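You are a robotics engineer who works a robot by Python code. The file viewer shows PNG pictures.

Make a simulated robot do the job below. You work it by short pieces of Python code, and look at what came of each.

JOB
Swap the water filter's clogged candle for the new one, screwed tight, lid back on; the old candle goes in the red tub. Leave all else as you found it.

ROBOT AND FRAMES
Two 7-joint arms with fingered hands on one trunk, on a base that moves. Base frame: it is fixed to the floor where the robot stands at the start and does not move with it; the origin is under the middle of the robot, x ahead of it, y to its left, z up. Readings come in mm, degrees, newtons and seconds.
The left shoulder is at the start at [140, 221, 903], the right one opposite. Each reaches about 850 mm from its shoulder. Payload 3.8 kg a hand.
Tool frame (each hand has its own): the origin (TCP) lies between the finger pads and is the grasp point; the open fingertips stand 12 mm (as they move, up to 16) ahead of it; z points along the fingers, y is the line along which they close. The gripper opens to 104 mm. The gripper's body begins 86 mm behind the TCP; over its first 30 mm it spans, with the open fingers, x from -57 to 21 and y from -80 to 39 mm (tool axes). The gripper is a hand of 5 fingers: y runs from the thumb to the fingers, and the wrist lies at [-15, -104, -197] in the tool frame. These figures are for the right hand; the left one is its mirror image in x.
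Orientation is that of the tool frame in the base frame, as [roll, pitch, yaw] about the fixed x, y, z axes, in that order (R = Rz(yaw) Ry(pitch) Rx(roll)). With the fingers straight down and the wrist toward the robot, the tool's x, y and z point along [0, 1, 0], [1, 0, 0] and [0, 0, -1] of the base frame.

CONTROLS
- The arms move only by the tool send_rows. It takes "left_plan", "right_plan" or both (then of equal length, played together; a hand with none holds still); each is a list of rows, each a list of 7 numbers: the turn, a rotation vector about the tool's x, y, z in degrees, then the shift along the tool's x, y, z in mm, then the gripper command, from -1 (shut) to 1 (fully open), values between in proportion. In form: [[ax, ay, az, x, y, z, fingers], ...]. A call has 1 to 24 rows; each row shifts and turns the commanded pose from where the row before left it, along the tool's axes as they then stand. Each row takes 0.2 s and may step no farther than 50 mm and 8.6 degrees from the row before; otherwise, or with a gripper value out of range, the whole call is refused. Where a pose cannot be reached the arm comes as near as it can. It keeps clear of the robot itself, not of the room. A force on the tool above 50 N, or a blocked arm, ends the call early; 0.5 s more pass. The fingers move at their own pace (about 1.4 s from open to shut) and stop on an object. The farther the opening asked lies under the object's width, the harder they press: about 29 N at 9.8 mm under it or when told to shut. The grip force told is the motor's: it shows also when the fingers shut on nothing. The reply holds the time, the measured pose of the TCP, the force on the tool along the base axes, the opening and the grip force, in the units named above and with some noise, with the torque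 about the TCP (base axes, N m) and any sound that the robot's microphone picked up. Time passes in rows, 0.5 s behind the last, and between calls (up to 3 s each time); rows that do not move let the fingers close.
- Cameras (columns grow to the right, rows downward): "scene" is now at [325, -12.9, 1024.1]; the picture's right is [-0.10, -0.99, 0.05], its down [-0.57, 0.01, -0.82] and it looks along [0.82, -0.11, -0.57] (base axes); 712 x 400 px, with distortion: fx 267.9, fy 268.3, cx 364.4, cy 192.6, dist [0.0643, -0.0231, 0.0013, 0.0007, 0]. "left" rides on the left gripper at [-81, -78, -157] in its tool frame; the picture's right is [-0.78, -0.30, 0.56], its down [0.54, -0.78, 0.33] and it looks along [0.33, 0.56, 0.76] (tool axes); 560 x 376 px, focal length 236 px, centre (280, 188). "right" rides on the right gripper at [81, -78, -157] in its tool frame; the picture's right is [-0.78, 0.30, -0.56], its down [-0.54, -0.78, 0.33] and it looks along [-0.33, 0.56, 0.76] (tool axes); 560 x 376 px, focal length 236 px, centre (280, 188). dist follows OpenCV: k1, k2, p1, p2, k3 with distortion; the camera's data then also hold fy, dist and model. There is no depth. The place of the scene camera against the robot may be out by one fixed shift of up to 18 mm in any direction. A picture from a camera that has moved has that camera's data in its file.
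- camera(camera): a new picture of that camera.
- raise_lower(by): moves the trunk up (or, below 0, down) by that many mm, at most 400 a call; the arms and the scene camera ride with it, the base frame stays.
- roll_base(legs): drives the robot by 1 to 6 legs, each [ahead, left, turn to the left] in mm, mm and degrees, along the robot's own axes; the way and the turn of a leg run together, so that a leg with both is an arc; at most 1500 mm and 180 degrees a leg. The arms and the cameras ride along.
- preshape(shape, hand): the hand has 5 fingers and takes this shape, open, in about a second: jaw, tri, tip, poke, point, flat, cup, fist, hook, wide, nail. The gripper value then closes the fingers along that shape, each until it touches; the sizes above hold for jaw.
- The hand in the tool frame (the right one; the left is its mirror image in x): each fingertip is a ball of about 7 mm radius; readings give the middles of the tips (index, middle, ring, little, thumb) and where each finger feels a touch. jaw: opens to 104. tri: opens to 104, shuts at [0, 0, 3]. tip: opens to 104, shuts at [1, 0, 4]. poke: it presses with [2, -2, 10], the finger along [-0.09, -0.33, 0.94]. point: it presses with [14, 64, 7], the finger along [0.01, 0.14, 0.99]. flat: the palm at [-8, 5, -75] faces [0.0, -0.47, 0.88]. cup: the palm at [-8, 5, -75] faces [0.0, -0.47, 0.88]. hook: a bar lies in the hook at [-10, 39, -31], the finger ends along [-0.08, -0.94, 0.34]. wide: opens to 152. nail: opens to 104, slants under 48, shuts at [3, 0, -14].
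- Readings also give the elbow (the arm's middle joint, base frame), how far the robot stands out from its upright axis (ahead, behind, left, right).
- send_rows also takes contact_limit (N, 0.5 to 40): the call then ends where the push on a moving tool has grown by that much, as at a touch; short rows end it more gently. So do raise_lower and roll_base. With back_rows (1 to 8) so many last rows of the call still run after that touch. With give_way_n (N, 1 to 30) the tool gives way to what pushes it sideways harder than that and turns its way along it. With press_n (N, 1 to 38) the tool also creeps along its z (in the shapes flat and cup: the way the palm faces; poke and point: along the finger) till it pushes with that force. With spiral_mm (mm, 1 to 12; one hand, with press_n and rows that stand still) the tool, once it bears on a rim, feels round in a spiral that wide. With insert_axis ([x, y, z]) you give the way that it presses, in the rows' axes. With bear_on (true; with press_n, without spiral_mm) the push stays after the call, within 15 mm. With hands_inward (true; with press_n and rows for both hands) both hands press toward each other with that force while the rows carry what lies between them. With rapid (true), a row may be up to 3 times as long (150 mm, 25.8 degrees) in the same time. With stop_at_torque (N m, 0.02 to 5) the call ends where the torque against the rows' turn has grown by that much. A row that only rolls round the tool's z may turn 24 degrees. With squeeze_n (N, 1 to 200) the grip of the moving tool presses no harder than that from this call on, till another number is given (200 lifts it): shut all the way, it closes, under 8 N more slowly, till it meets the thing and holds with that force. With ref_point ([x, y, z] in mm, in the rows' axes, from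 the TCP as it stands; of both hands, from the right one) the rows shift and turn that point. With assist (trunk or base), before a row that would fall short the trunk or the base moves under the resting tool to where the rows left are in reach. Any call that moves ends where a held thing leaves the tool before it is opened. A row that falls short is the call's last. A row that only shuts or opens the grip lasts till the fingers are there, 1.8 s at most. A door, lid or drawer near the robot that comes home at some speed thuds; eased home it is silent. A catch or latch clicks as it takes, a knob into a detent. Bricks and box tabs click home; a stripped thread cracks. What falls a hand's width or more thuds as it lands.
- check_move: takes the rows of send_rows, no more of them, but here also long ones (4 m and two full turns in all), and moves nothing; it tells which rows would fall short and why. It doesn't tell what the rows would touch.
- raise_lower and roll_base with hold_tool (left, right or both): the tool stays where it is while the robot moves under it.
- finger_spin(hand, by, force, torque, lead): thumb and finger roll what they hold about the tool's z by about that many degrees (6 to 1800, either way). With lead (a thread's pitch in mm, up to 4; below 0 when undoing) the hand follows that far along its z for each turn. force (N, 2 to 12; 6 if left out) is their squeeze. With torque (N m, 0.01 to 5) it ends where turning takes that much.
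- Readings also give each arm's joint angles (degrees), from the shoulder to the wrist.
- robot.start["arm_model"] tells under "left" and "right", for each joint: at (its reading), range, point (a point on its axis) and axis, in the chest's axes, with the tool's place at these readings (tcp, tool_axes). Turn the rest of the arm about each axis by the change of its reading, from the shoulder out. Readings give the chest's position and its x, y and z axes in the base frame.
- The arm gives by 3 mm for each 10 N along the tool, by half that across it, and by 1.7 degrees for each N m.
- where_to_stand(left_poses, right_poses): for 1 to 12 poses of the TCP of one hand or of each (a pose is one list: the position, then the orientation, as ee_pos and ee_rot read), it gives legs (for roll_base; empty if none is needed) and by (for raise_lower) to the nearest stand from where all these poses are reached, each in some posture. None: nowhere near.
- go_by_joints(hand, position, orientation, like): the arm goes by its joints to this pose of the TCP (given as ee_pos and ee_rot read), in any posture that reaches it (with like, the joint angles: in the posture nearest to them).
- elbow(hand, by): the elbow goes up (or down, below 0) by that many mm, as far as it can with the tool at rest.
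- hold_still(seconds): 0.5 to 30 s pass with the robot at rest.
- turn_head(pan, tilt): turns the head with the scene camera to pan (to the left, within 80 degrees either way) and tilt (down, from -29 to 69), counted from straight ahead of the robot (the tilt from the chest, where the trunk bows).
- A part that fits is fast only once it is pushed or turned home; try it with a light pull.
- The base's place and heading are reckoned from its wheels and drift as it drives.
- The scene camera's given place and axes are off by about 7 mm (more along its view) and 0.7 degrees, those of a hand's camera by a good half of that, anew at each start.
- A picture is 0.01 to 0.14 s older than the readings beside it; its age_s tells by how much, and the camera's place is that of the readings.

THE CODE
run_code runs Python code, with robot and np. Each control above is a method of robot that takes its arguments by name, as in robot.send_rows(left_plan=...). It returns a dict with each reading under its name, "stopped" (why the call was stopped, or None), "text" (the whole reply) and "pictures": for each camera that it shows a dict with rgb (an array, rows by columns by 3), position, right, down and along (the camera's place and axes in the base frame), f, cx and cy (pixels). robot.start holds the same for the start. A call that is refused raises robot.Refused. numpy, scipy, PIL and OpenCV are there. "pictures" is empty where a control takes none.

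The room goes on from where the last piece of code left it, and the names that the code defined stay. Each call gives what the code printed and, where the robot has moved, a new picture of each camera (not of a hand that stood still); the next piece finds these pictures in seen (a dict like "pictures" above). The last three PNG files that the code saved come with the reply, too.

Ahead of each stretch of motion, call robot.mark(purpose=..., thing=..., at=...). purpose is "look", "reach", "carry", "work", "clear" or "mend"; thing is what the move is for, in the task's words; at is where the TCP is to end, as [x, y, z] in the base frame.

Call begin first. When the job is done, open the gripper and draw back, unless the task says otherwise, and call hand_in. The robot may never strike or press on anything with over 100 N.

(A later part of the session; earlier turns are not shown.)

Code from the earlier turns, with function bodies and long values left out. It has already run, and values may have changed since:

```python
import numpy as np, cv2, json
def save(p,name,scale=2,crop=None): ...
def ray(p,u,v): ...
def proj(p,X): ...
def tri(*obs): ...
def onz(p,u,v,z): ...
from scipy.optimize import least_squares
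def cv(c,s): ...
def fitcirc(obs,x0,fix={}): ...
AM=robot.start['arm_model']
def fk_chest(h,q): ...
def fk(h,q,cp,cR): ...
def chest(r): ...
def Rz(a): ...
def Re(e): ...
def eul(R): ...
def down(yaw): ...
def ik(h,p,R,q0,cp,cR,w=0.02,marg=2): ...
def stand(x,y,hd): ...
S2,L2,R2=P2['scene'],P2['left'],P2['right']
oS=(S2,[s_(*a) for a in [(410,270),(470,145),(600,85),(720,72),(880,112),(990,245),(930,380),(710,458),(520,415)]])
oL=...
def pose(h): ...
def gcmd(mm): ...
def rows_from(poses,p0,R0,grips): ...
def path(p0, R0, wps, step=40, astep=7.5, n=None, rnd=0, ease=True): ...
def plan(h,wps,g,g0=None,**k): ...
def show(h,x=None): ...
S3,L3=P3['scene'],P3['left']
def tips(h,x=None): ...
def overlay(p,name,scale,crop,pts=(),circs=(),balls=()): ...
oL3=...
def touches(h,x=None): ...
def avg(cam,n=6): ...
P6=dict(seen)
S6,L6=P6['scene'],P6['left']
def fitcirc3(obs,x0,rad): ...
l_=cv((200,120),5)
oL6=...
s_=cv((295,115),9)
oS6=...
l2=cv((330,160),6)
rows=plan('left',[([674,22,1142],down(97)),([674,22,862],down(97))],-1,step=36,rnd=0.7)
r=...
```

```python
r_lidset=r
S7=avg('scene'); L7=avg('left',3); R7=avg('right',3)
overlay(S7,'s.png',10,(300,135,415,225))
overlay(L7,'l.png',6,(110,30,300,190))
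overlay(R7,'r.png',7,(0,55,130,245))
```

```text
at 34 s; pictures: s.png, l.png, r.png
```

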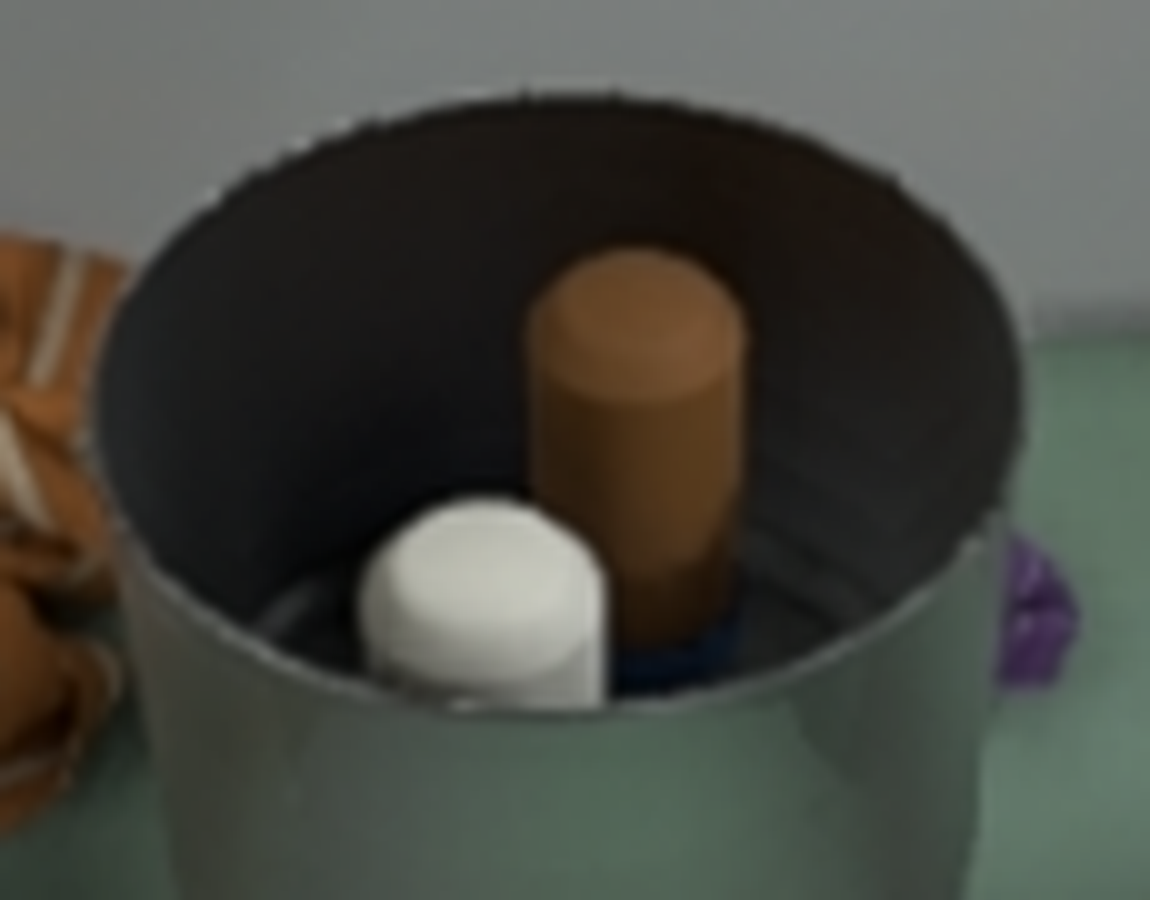

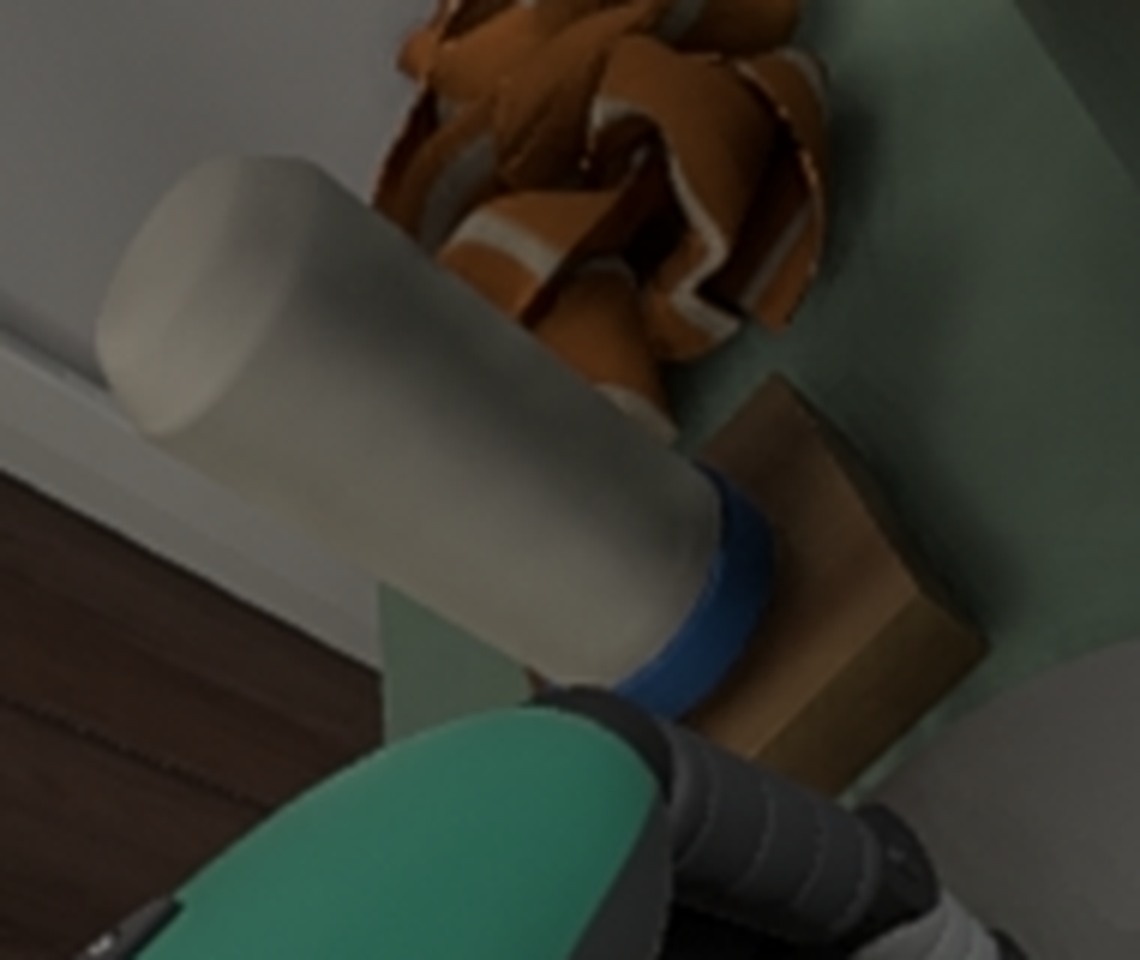

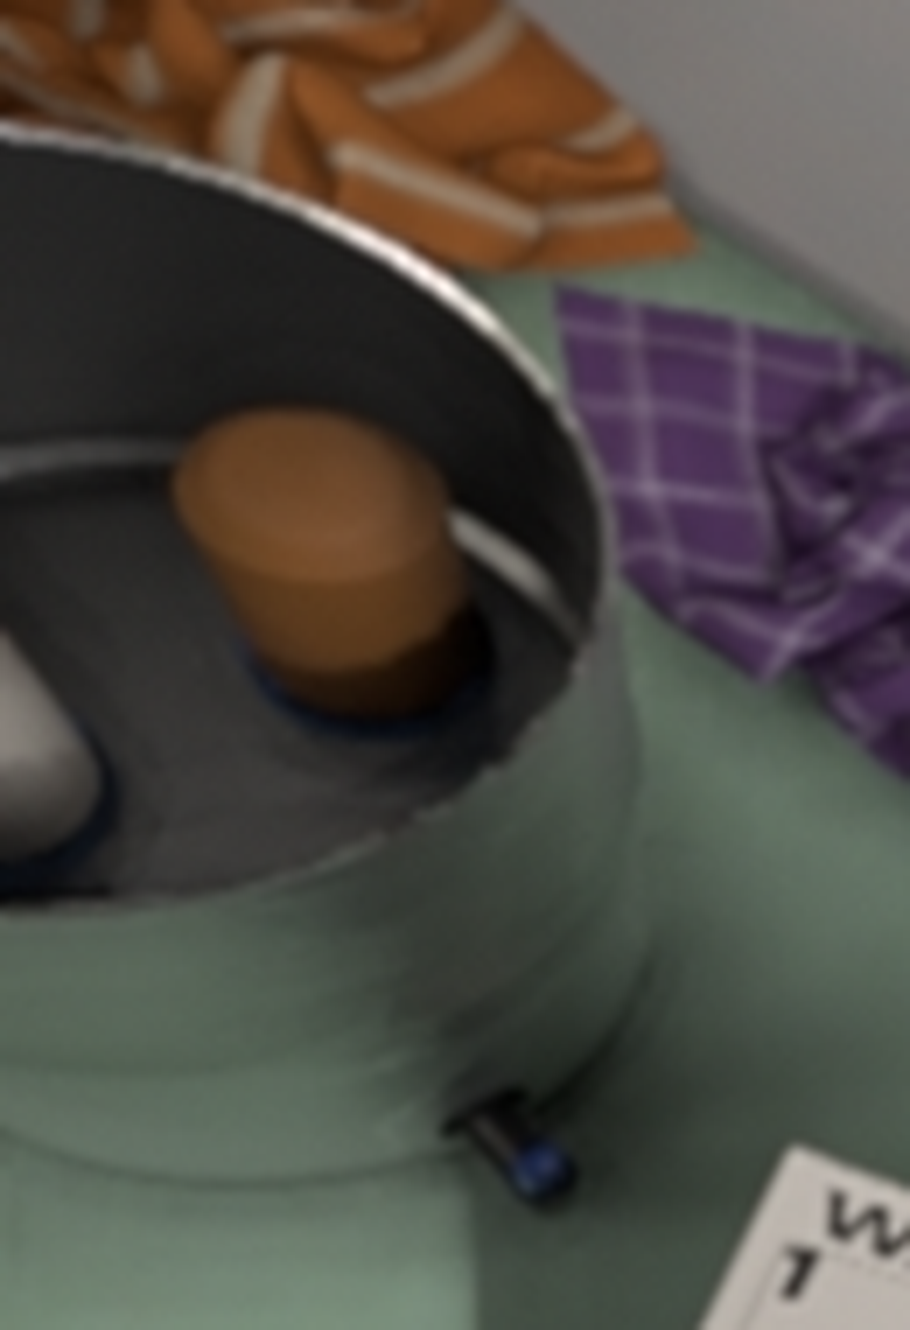

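```python
s_=cv((300,135),10); r_=cv((0,55),7); l_=cv((110,30),6)
rimS=(S7,[s_(*a) for a in [(88,405),(130,280),(300,145),(570,92),(800,132),(960,235),(1026,390),(975,545),(800,665),(560,714),(300,672),(150,565)]])
rimR=(R7,[r_(*a) for a in [(0,128),(200,170),(400,262),(540,380),(607,530),(575,680),(420,820),(220,890),(0,912)]])
for rad in (99,100,101): print(rad,fitcirc([rimS],[850,-143,1075,100],{3:rad})[0],fitcirc([rimR],[850,-143,1075,100],{3:rad})[0])
print(fitcirc([rimS,rimR],[850,-143,1075,100]))
def shifted(p,d):
    q=dict(p); q['position']=np.array(p['position'])+d; return q
FC=np.array([850.5,-143,1075.])
dS=FC-fitcirc([rimS],[850,-143,1075,100],{3:100})[0][:3]; dR=FC-fitcirc([rimR],[850,-143,1075,100],{3:100})[0][:3]
print(dS,dR)
S7c,R7c=shifted(S7,dS),shifted(R7,dR)
bS=[s_(*a) for a in [(526,335),(560,385),(640,405),(715,385),(750,335)]]
bR=[r_(*a) for a in [(172,485),(215,548),(320,583),(420,562),(453,515)]]
print('brown shoulder',fitcirc([(S7c,bS),(R7c,bR)],[895,-155,1030,25]))
print('brown top',tri((S7c,*s_(640,297)),(R7c,*r_(310,475))))
wS=[s_(*a) for a in [(358,605),(400,665),(485,688),(570,660),(608,600)]]
for z in (1020,1030,1040): print('white',fitcirc([(S7c,wS)],[805,-130,1030,25],{2:z})[0],fitcirc([(S7c,bS)],[805,-130,1030,25],{2:z})[0])
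# new candle
print('block corner',tri((L7,*l_(778,372)),(L2,*l2(280,622))),tri((L7,*l_(988,648)),(L2,*l2(405,797))))
nL=[l_(*a) for a in [(155,435),(225,392),(285,295),(310,220),(318,175)]]
nL2=[l2(*a) for a in [(215,817),(250,795),(260,755),(240,710)]]
print('new shoulder',fitcirc([(L7,nL),(L2,nL2)],[835,70,910,25]))
print('new top',tri((L7,*l_(160,262)),(L2,*l2(190,750))))
```

```text
99 [ 849.1 -149.5 1079.9   99. ] [ 849.7 -146.2 1072.8   99. ]
100 [ 853.4 -149.  1076.1  100. ] [ 850.9 -143.3 1067.8  100. ]
101 [ 857.7 -148.6 1072.4  101. ] [ 852.2 -140.5 1062.8  101. ]
(array([ 846.6, -150. , 1082. ,   98.2]), array([ 0.1,  0.2,  0.8,  0.3,  0.5,  0.2, -0.6,  0.4, -0.4, -0.1,  1.1,  0.2, -0.8, -0.8, -1.2, -0.2,  0.5,  1.1,  0.6, -0.5, -1.4]))
[-2.9  6.  -1.1] [-0.4  0.3  7.2]
brown shoulder (array([ 896. , -156.5, 1047.5,   25.9]), array([-0.3,  0.1,  0.3,  0.6,  0.7,  0.5, -0.6, -0.8, -0.3, -0.2]))
brown top (array([ 895.3, -157.2, 1058.4]), [0.5, 0.5])
white [-421459.7  -36620.7    1020.   423853.3] [-222638.5  -13799.9    1020.   223968.4]
white [ 824.9 -127.7 1030.    27.4] [-178174.5  -11091.7    1030.   179410.5]
white [ 815.2 -129.2 1040.    26.8] [-549039.2  -33642.1    1040.   550948.6]
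block corner (array([886.8,  43.3, 803.4]), [1.5, 1.5]) (array([800.1,  22.6, 781.8]), [0.5, 0.5])
new shoulder (array([830.9,  76.6, 905.5,  25.4]), array([-0.8,  2.1, -0.2, -2.3, -0.6, -0.5, -0.1,  0.7,  1.7]))
new top (array([832.3,  77.6, 914.3]), [0.9, 0.9])
at 34 s; pictures: none, as the robot has not moved
```

```python
cp,cR=chest(r)
OLD=np.array([896,-157,1036.])
def swivel_solutions(h,p,R,n=40,seed=0):
    rng=np.random.default_rng(seed); sols=[]
    lo,hi=np.array(AM[h]['range']).T
    for i in range(n):
        q0=rng.uniform(lo,hi); q0[0]=rng.uniform(20,130); q0[1]=rng.uniform(-10,70); q0[2]=rng.uniform(-140,-30)
        q,ep,er=ik(h,p,R,q0,cp,cR,w=0.002)
        if ep<1 and er<0.3: sols.append((np.min(np.minimum(q-lo,hi-q)),q))
    sols.sort(key=lambda s:-s[0]); return sols
for h,yaws in (('right',(45,30,15,0,186,200)),('left',(120,140,160,175,190))):
    for yaw in yaws:
        s=swivel_solutions(h,OLD,down(yaw),14)
        for sg in (1,-1):
            t=[x for x in s if x[1][5]*sg>0]
            if t: print(h,yaw,round(t[0][0]),t[0][1].round(),fk(h,t[0][1],cp,cR)[2][3].round())
```

```text
right 45 24 [  90.    1. -110.   58. -114.   87.  -66.] [ 641. -360. 1324.]
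right 45 25 [  86.    2. -103.   58.   59.  -90.  112.] [ 640. -365. 1307.]
right 30 16 [  88.   -7. -109.   43. -111.   93.  -60.] [ 629. -323. 1311.]
right 30 17 [ 83.  -6. -99.  43.  58. -97. 118.] [ 629. -327. 1294.]
right 186 37 [ 83.  14. -95.  43. -55.  64. 109.] [ 644. -425. 1292.]
right 186 34 [  84.   13. -100.   43.  130.  -63.  -72.] [ 645. -424. 1299.]
right 200 9 [ 81.  -3. -91.  11. -54.  82.  85.] [ 632. -340. 1287.]
right 200 9 [  83.   -4. -109.   11.  144.  -81.  -96.] [ 632. -340. 1287.]
left 120 26 [  92.    3. -111.   67. -119.   72.  -83.] [ 594.   43. 1332.]
left 120 29 [ 77.   6. -87.  67.  40. -83.  88.] [ 585.   53. 1265.]
left 140 17 [  90.   -6. -111.   53. -114.   83.  -72.] [ 594.   -2. 1323.]
left 140 19 [ 76.  -4. -86.  53.  39. -93. 101.] [ 587.    5. 1265.]
left 160 4 [  85.  -19. -108.   28. -112.   91.  -67.] [ 579.  -68. 1298.]
left 160 5 [ 80. -18. -92.  28.  50. -95. 111.] [ 578.  -66. 1284.]
at 34 s; pictures: none, as the robot has not moved
```

```python
def toolcam(h):
    m=-1 if h=='left' else 1
    # take from a picture for full precision
    p=(L3 if h=='left' else R7); 
    pos,R=(np.array([843.3,-145.3,1175.2]),Re([-180,-0.1,97.2])) if h=='left' else pose('right')
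    q=dict(p); q['position']=R.T@(p['position']-pos)
    for k in ('right','down','along'): q[k]=R.T@p[k]
    return q
TL=toolcam('left')
def onx(p,u,v,x):
    o,d=ray(p,u,v);return (o+d*(x-o[0])/d[0]).round(1)
l_=cv((200,150),5)
for nm,a in dict(mcp=(95,5),prox=(180,25),pip1=(262,38),pip2=(305,95),dip=(370,135),dip2=(392,190),tip=(432,235),tipend=(400,290)).items():
    u,v=l_(*a); print(nm,onx(TL,u-2.3,v-3.5,-6))
for nm,a in dict(t1=(555,680),t2=(520,740),t3=(370,775),t4=(270,812),t5=(140,765),t6=(0,700)).items():
    u,v=l_(*a); print(nm,onx(TL,u-2.3,v-3.5,0),onx(TL,u-2.3,v-3.5,-5))
robot.mark(purpose="reach",thing="clogged candle",at=[896,-157,1110])
r=robot.preshape(shape='tip',hand='right'); show('right')
```

```text
mcp [ -6.   50.7 -63.8]
prox [ -6.   59.2 -44.5]
pip1 [ -6.   71.5 -20.5]
pip2 [ -6.   62.3 -11.8]
dip [-6.  63.   8.6]
dip2 [-6.  49.4  9.3]
tip [-6.  42.7 19.3]
tipend [-6.  22.5 -1.9]
t1 [  0.  -40.2  15.6] [ -5.  -42.5   5. ]
t2 [  0.  -48.9  -1.5] [ -5.  -50.6 -11. ]
t3 [  0.  -52.3 -38.2] [ -5.  -53.8 -45.5]
t4 [  0.  -55.2 -56.4] [ -5.  -56.5 -62.5]
t5 [  0.  -50.3 -72.7] [ -5.  -52.  -77.8]
t6 [  0.  -44.7 -87.3] [ -5.  -46.7 -91.6]
t 34.8 stopped: None
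  right ee_pos [817.3, -496.7, 1411.1]
  right ee_rot [-179.9, 0.0, 96.6]
  right contact_force [-0.9, -0.2, -1.2]
  right wrist_torque [-0.02, 0.0, 0.01]
  right finger_gap 103.4
  right gripper_force 0.2
  right fingertips [[0.4, 57.5, 2.2], [-9.6, -3.8, -45.4], [-24.7, -7.1, -51.7], [-36.7, -9.0, -56.2], [0.4, -59.2, 1.5]]
  right joint angles [-3.5, 127.0, 24.7, 94.8, -62.7, 67.8, -160.0]
  right elbow [420.2, -643.4, 1519.8]
  * left_touch [[-7.4, 20.4, 3.3], [11.2, 16.6, 3.0], None, None, [-2.1, -11.4, 0.4]]
at 35 s; pictures: scene
```

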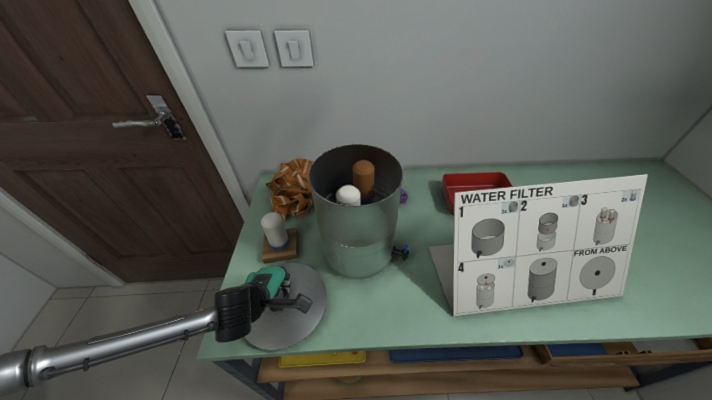

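```python
R8=avg('right',3)
q=dict(R8); q['rgb']=np.clip((R8['rgb']/255)**0.6*255,0,255)
overlay(q,'r.png',5,(220,120,480,340),balls=tips('right'))
```

```text
at 35 s; pictures: r.png
```

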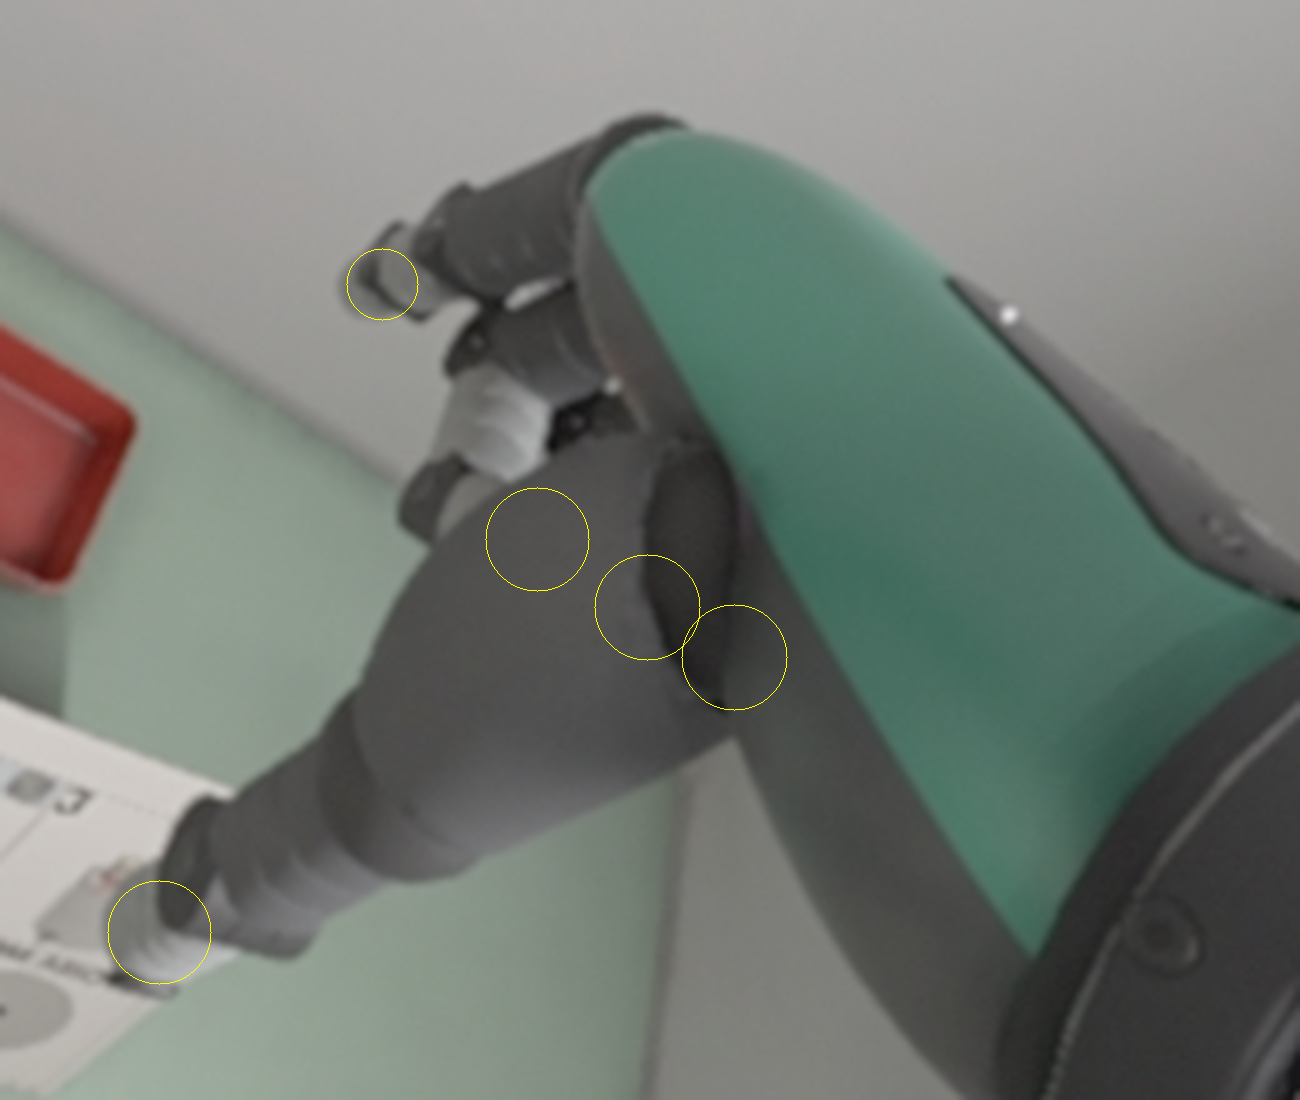

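```python
TR=toolcam('right'); r_=cv((220,120),5)
for nm,a,x in [('mid pip',(478,342),-4),('mid pip outer',(445,362),-6),('mid dip',(432,492),-3),('mid dip outer',(400,515),-5),('ring pip',(575,422),-21),('idx pip',(440,235),12),('idx tip',(375,285),0.4)]:
    print(nm,onx(TR,*r_(*a),x))
cp,cR=chest(r)
qnow=np.array(r['right_joint angles'])
for yaw in (30,150,170,186):
    s=swivel_solutions('right',np.array([896,-157,1130.]),down(yaw),24)
    for sg in (1,-1):
        t=[x for x in s if x[1][5]*sg>0]
        if not t: continue
        t.sort(key=lambda x:-min(x[0],20)+0.1*np.abs(x[1]-qnow).sum())
        q1=t[0][1]
        Ps=np.array([fk('right',qnow+(q1-qnow)*k,cp,cR)[0] for k in np.linspace(0,1,21)])
        d=Ps[-1]-Ps[0];d/=np.linalg.norm(d); dev=np.linalg.norm((Ps-Ps[0])-np.outer((Ps-Ps[0])@d,d),axis=1)
        print(yaw,round(t[0][0]),q1.round(),'dev',dev.max().round(),'min z',Ps[:,2].min().round(),'max x',Ps[:,0].max().round())
```

```text
mid pip [ -4.   33.9 -27.5]
mid pip outer [ -6.   35.6 -16.5]
mid dip [ -3.    4.7 -28. ]
mid dip outer [ -5.    4.4 -18.2]
ring pip [-21.   26.6 -34.3]
idx pip [ 12.   41.8 -33.4]
idx tip [ 0.4 58.8  5.2]
30 17 [ 101.   -6. -114.   49.  -98.   97.  -62.] dev 267.0 min z 1033.0 max x 896.0
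30 13 [  95.   -4. -101.   49.   69. -102.  116.] dev 373.0 min z 1060.0 max x 1071.0
150 14 [ 116.   19. -133.   74.  -39.   32.  155.] dev 193.0 min z 1117.0 max x 954.0
150 51 [ 82.  28. -79.  74.  86. -59.  -9.] dev 282.0 min z 1130.0 max x 1066.0
170 31 [ 79.  22. -70.  62. -84.  68. 141.] dev 259.0 min z 1105.0 max x 960.0
170 45 [ 80.  22. -73.  62.  98. -67. -39.] dev 330.0 min z 1120.0 max x 1077.0
186 39 [ 85.  16. -79.  48. -68.  74. 118.] dev 261.0 min z 1096.0 max x 961.0
186 37 [ 81.  15. -69.  48. 103. -78. -61.] dev 378.0 min z 1092.0 max x 1081.0
at 35 s; pictures: none, as the robot has not moved
```

```python
robot.mark(purpose="clear",thing="water filter lid",at=[815,65,1000])
r=robot.send_rows(left_plan=[[0,0,0,0,0,0,gcmd(50)]]); show('left')
rows=plan('left',[([674,21,900],down(97)),([720,35,985],down(97)),([832,77,1000],down(97))],gcmd(75),g0=gcmd(50),step=40,rnd=0.8)
print(len(rows),robot.check_move(left_plan=rows)['text'])
robot.mark(purpose="reach",thing="new candle",at=[832,77,1000])
r=robot.send_rows(left_plan=rows); show('left')
```

```text
t 36.3 stopped: None
  left ee_pos [674.0, 20.9, 815.3]
  left ee_rot [180.0, -0.2, 96.9]
  left contact_force [0.0, -0.1, 0.2]
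  left wrist_torque [0.0, 0.02, 0.01]
  left finger_gap 50.8
  left gripper_force 0.0
  left fingertips [[-6.1, 31.5, 4.5], [10.8, 31.8, 4.0], [26.9, 33.1, -0.1], [42.2, 34.5, -11.6], [-0.1, -33.2, 3.5]]
  left joint angles [35.2, 53.5, -84.6, 106.9, 2.6, -53.7, 85.3]
  left elbow [391.9, 247.7, 1176.2]
  * left_mean force [0.02, 0.04, -0.57]
  * right_mean force [0.2, 0.17, -0.13]
  * left joints allow a turn about the tool's z of [50.0, -130.0]
9 every row is in reach
left fingertips at the last pose, as now bent (base frame): [[863.0, 76.0, 995.0], [861.0, 93.0, 995.0], [860.0, 109.0, 999.0], [859.0, 124.0, 1011.0], [798.0, 74.0, 996.0]]
t 38.6 stopped: None
  left ee_pos [832.0, 79.7, 998.7]
  left ee_rot [-179.9, 0.4, 96.9]
  left contact_force [0.6, 0.5, 0.2]
  left wrist_torque [0.0, -0.01, 0.01]
  left finger_gap 78.0
  left gripper_force 0.1
  left fingertips [[-5.9, 45.3, 3.7], [10.8, 45.2, 3.9], [28.0, 44.8, 0.0], [42.8, 46.2, -14.5], [0.0, -46.0, 2.8]]
  left joint angles [57.2, 53.0, -70.5, 98.6, 41.4, -59.6, 52.3]
  left elbow [447.3, 252.8, 1232.8]
  * left joints allow a turn about the tool's z of [120.0, -130.0]
at 39 s; pictures: scene, left
```

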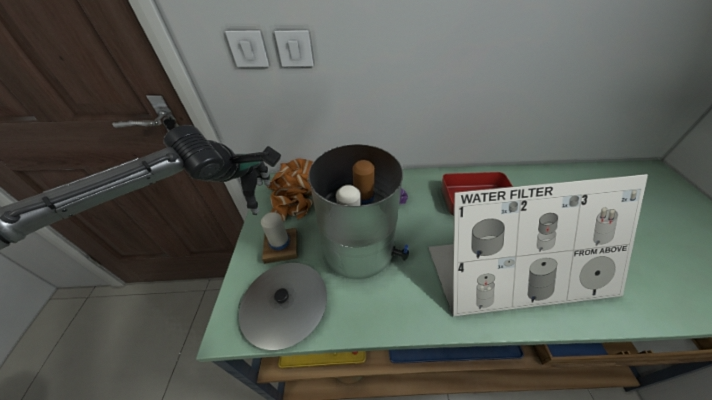

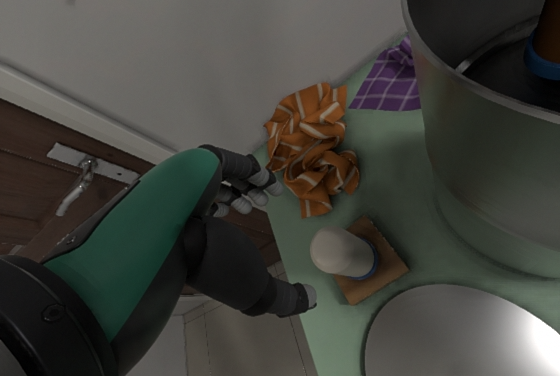

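```python
P9=dict(seen); r9=r
cp,cR=chest(r)
tgt=np.array([890,-165,1190.])
q1,ep,er=ik('right',tgt,down(150),[85,30,-80,72,86,-60,-9],cp,cR); print(q1,ep,er)
qnow=np.array(r['right_joint angles'])
for k in np.linspace(0,1,11):
    p,R,pts=fk('right',qnow+(q1-qnow)*k,cp,cR); print(p.round(),'cam',(p+R@[81,-78,-157]).round(),'wr',pts[5].round(),'el',pts[3].round())
```

```text
[ 88.   29.1 -77.4  76.3  89.7 -63.8  -7.4] 0.0006186074280143477 4.471579390212242e-05
[ 815. -496. 1411.] cam [ 728. -424. 1568.] wr [ 713. -523. 1608.] el [ 419. -639. 1518.]
[ 834. -493. 1445.] cam [ 744. -515. 1614.] wr [ 704. -610. 1584.] el [ 399. -672. 1477.]
[ 859. -520. 1498.] cam [ 757. -629. 1620.] wr [ 701. -673. 1539.] el [ 392. -695. 1429.]
[ 889. -579. 1534.] cam [ 776. -733. 1565.] wr [ 712. -707. 1483.] el [ 400. -706. 1379.]
[ 929. -645. 1523.] cam [ 807. -782. 1461.] wr [ 738. -709. 1425.] el [ 421. -705. 1334.]
[ 981. -675. 1461.] cam [ 845. -753. 1348.] wr [ 773. -679. 1378.] el [ 454. -693. 1298.]
[1034. -638. 1373.] cam [ 874. -655. 1267.] wr [ 812. -621. 1348.] el [ 495. -669. 1275.]
[1064. -534. 1289.] cam [ 878. -524. 1238.] wr [ 846. -543. 1338.] el [ 538. -637. 1267.]
[1049. -394. 1231.] cam [ 857. -394. 1255.] wr [ 865. -451. 1346.] el [ 579. -597. 1275.]
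[ 985. -261. 1200.] cam [ 821. -284. 1299.] wr [ 867. -355. 1365.] el [ 612. -552. 1297.]
[ 890. -165. 1190.] cam [ 781. -192. 1347.] wr [ 851. -263. 1387.] el [ 634. -504. 1330.]
at 39 s; pictures: none, as the robot has not moved
```

```python
robot.mark(purpose="reach",thing="clogged candle",at=[890,-165,1190])
try:
    r=robot.go_by_joints(hand='right',position=[890,-165,1190],orientation=[180,0,150],like=[float(a) for a in q1]); show('right')
except robot.Refused as e: print('refused',e)
```

```text
t 43.9 stopped: None
  right ee_pos [890.0, -165.1, 1189.3]
  right ee_rot [-180.0, -0.2, 150.2]
  right contact_force [0.0, 0.5, -0.1]
  right wrist_torque [-0.01, -0.01, 0.01]
  right finger_gap 103.9
  right gripper_force 0.0
  right fingertips [[0.3, 58.2, 1.9], [-8.6, -3.4, -46.7], [-25.3, -6.8, -56.2], [-35.8, -8.1, -61.2], [0.2, -59.5, 1.5]]
  right joint angles [85.3, 28.7, -73.6, 76.8, 86.9, -65.6, -7.3]
  right elbow [634.7, -504.9, 1320.4]
at 44 s; pictures: scene, right
```

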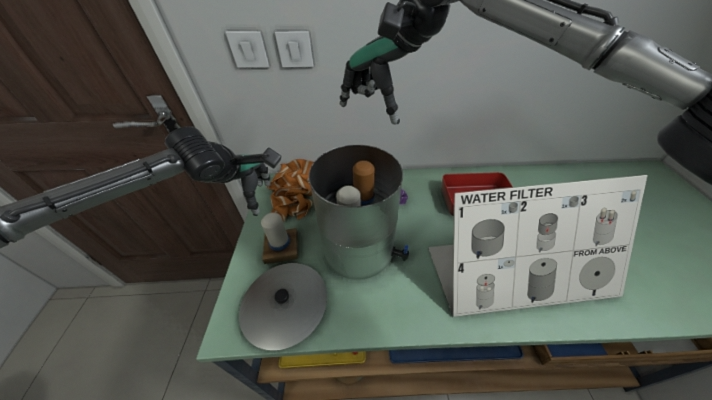

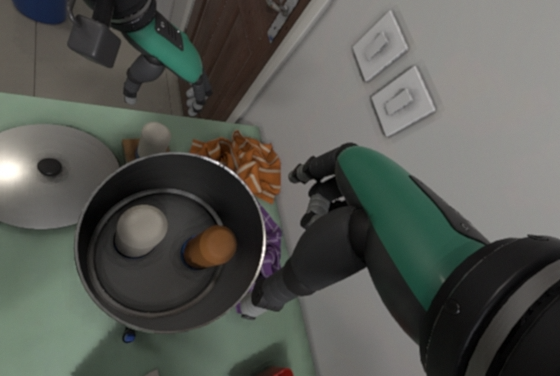

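```python
R10=avg('right',4); S10=avg('scene',4)
overlay(R10,'r.png',6,(65,140,285,350),circs=[(850.5,-143,1075,100),(896,-156.5,1047.5,25.5),(805,-129.5,1047.5,25.5)])
q=dict(S10); q['rgb']=np.clip((S10['rgb']/255)**0.7*255,0,255)
overlay(shifted(q,dS),'s.png',9,(320,30,420,140),balls=tips('right'))
```

```text
at 44 s; pictures: r.png, s.png
```

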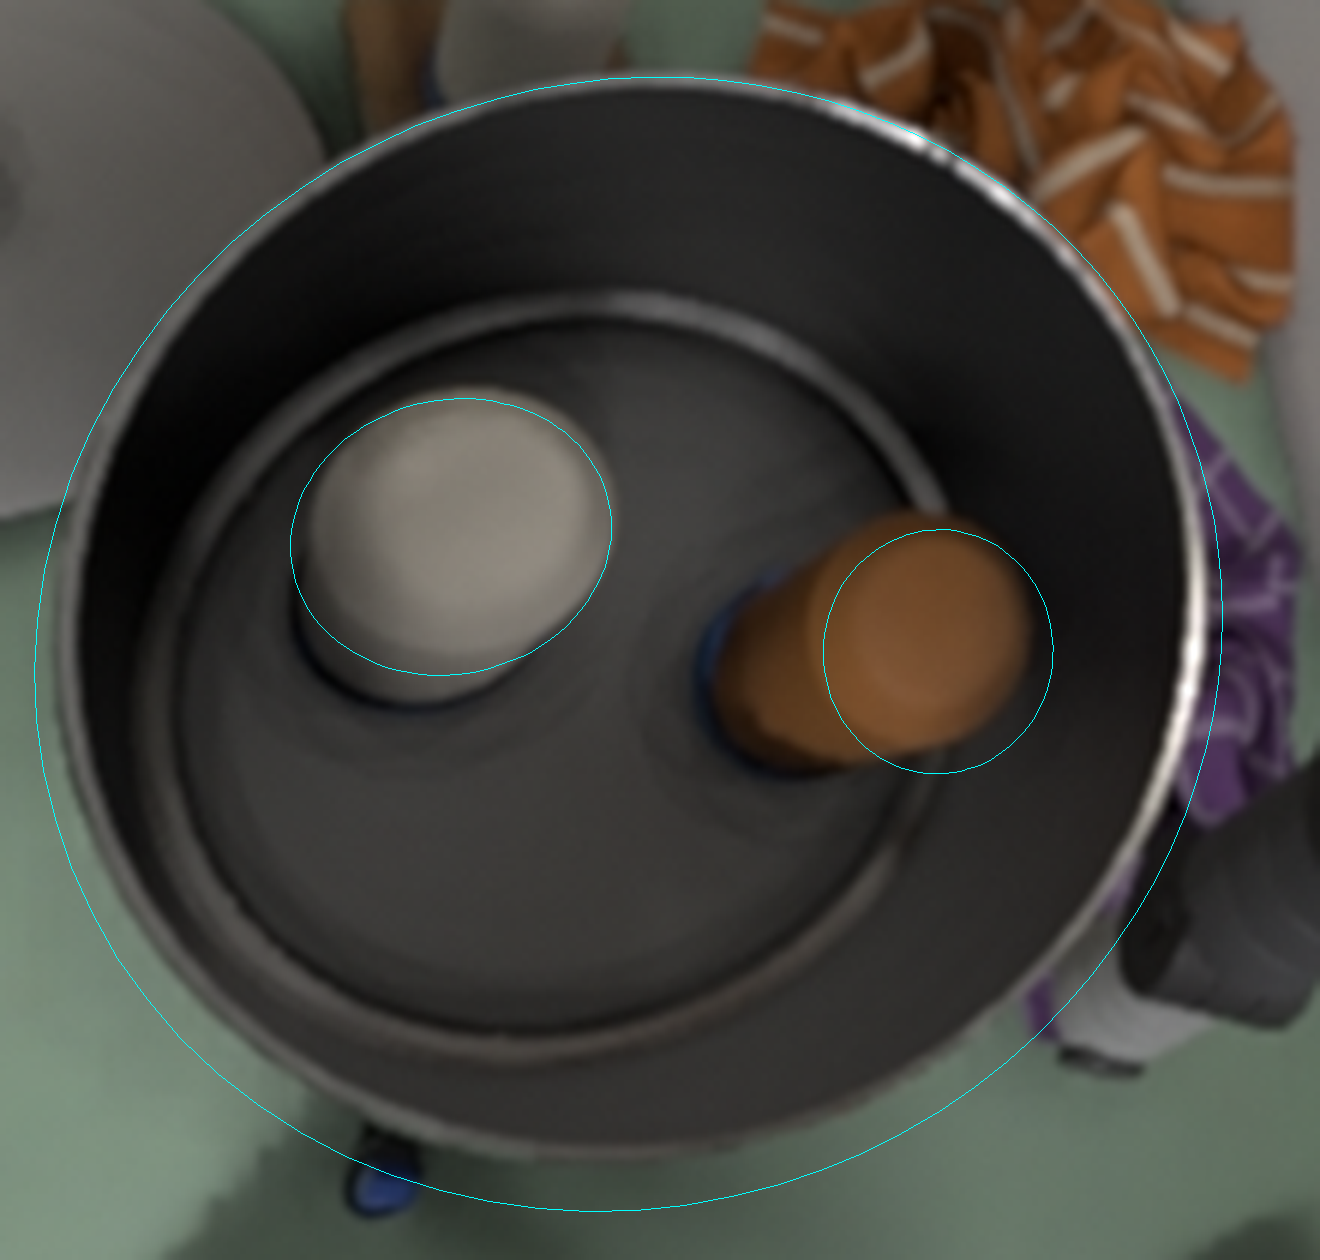

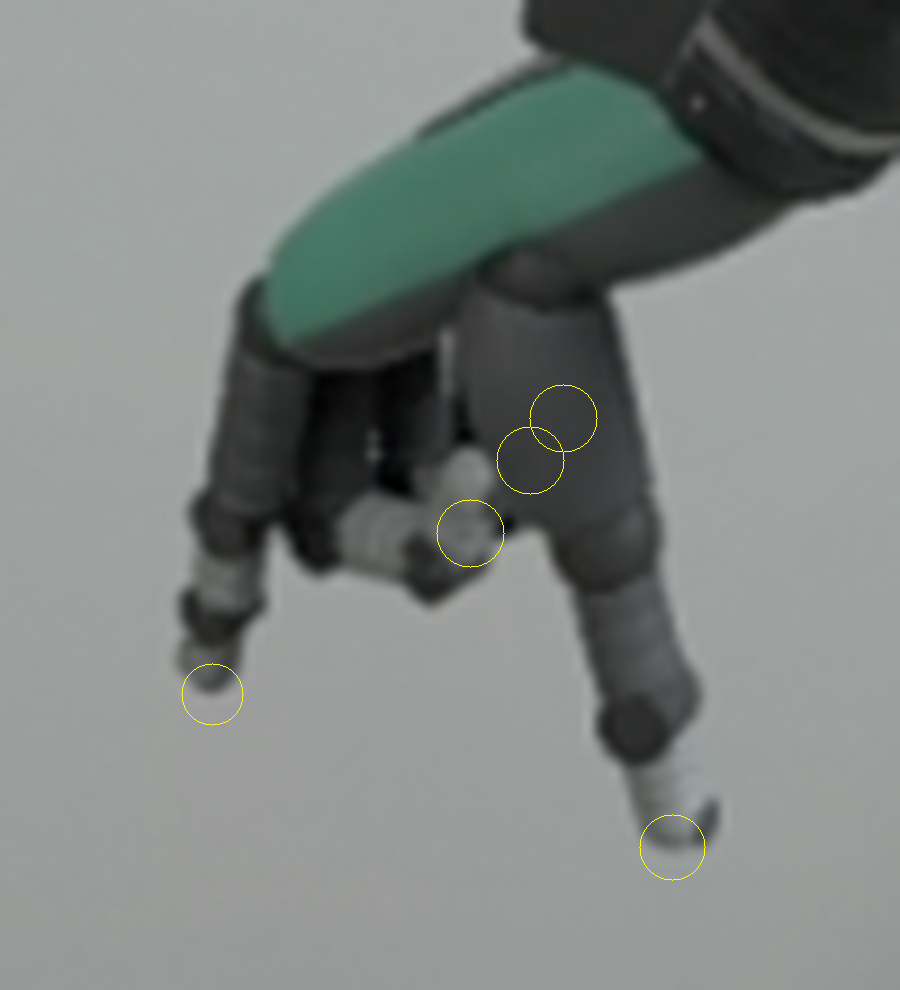

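```python
L9=P9['left']
q=dict(L9); q['rgb']=np.clip((L9['rgb']/255)**0.7*255,0,255)
overlay(q,'l.png',8,(295,205,420,315))
overlay(q,'l2.png',7,(390,0,560,150))
q=dict(R10); q['rgb']=np.clip((R10['rgb']/255)**0.6*255,0,255)
overlay(q,'r.png',9,(100,190,250,285))
```

```text
at 44 s; pictures: l.png, l2.png, r.png
```

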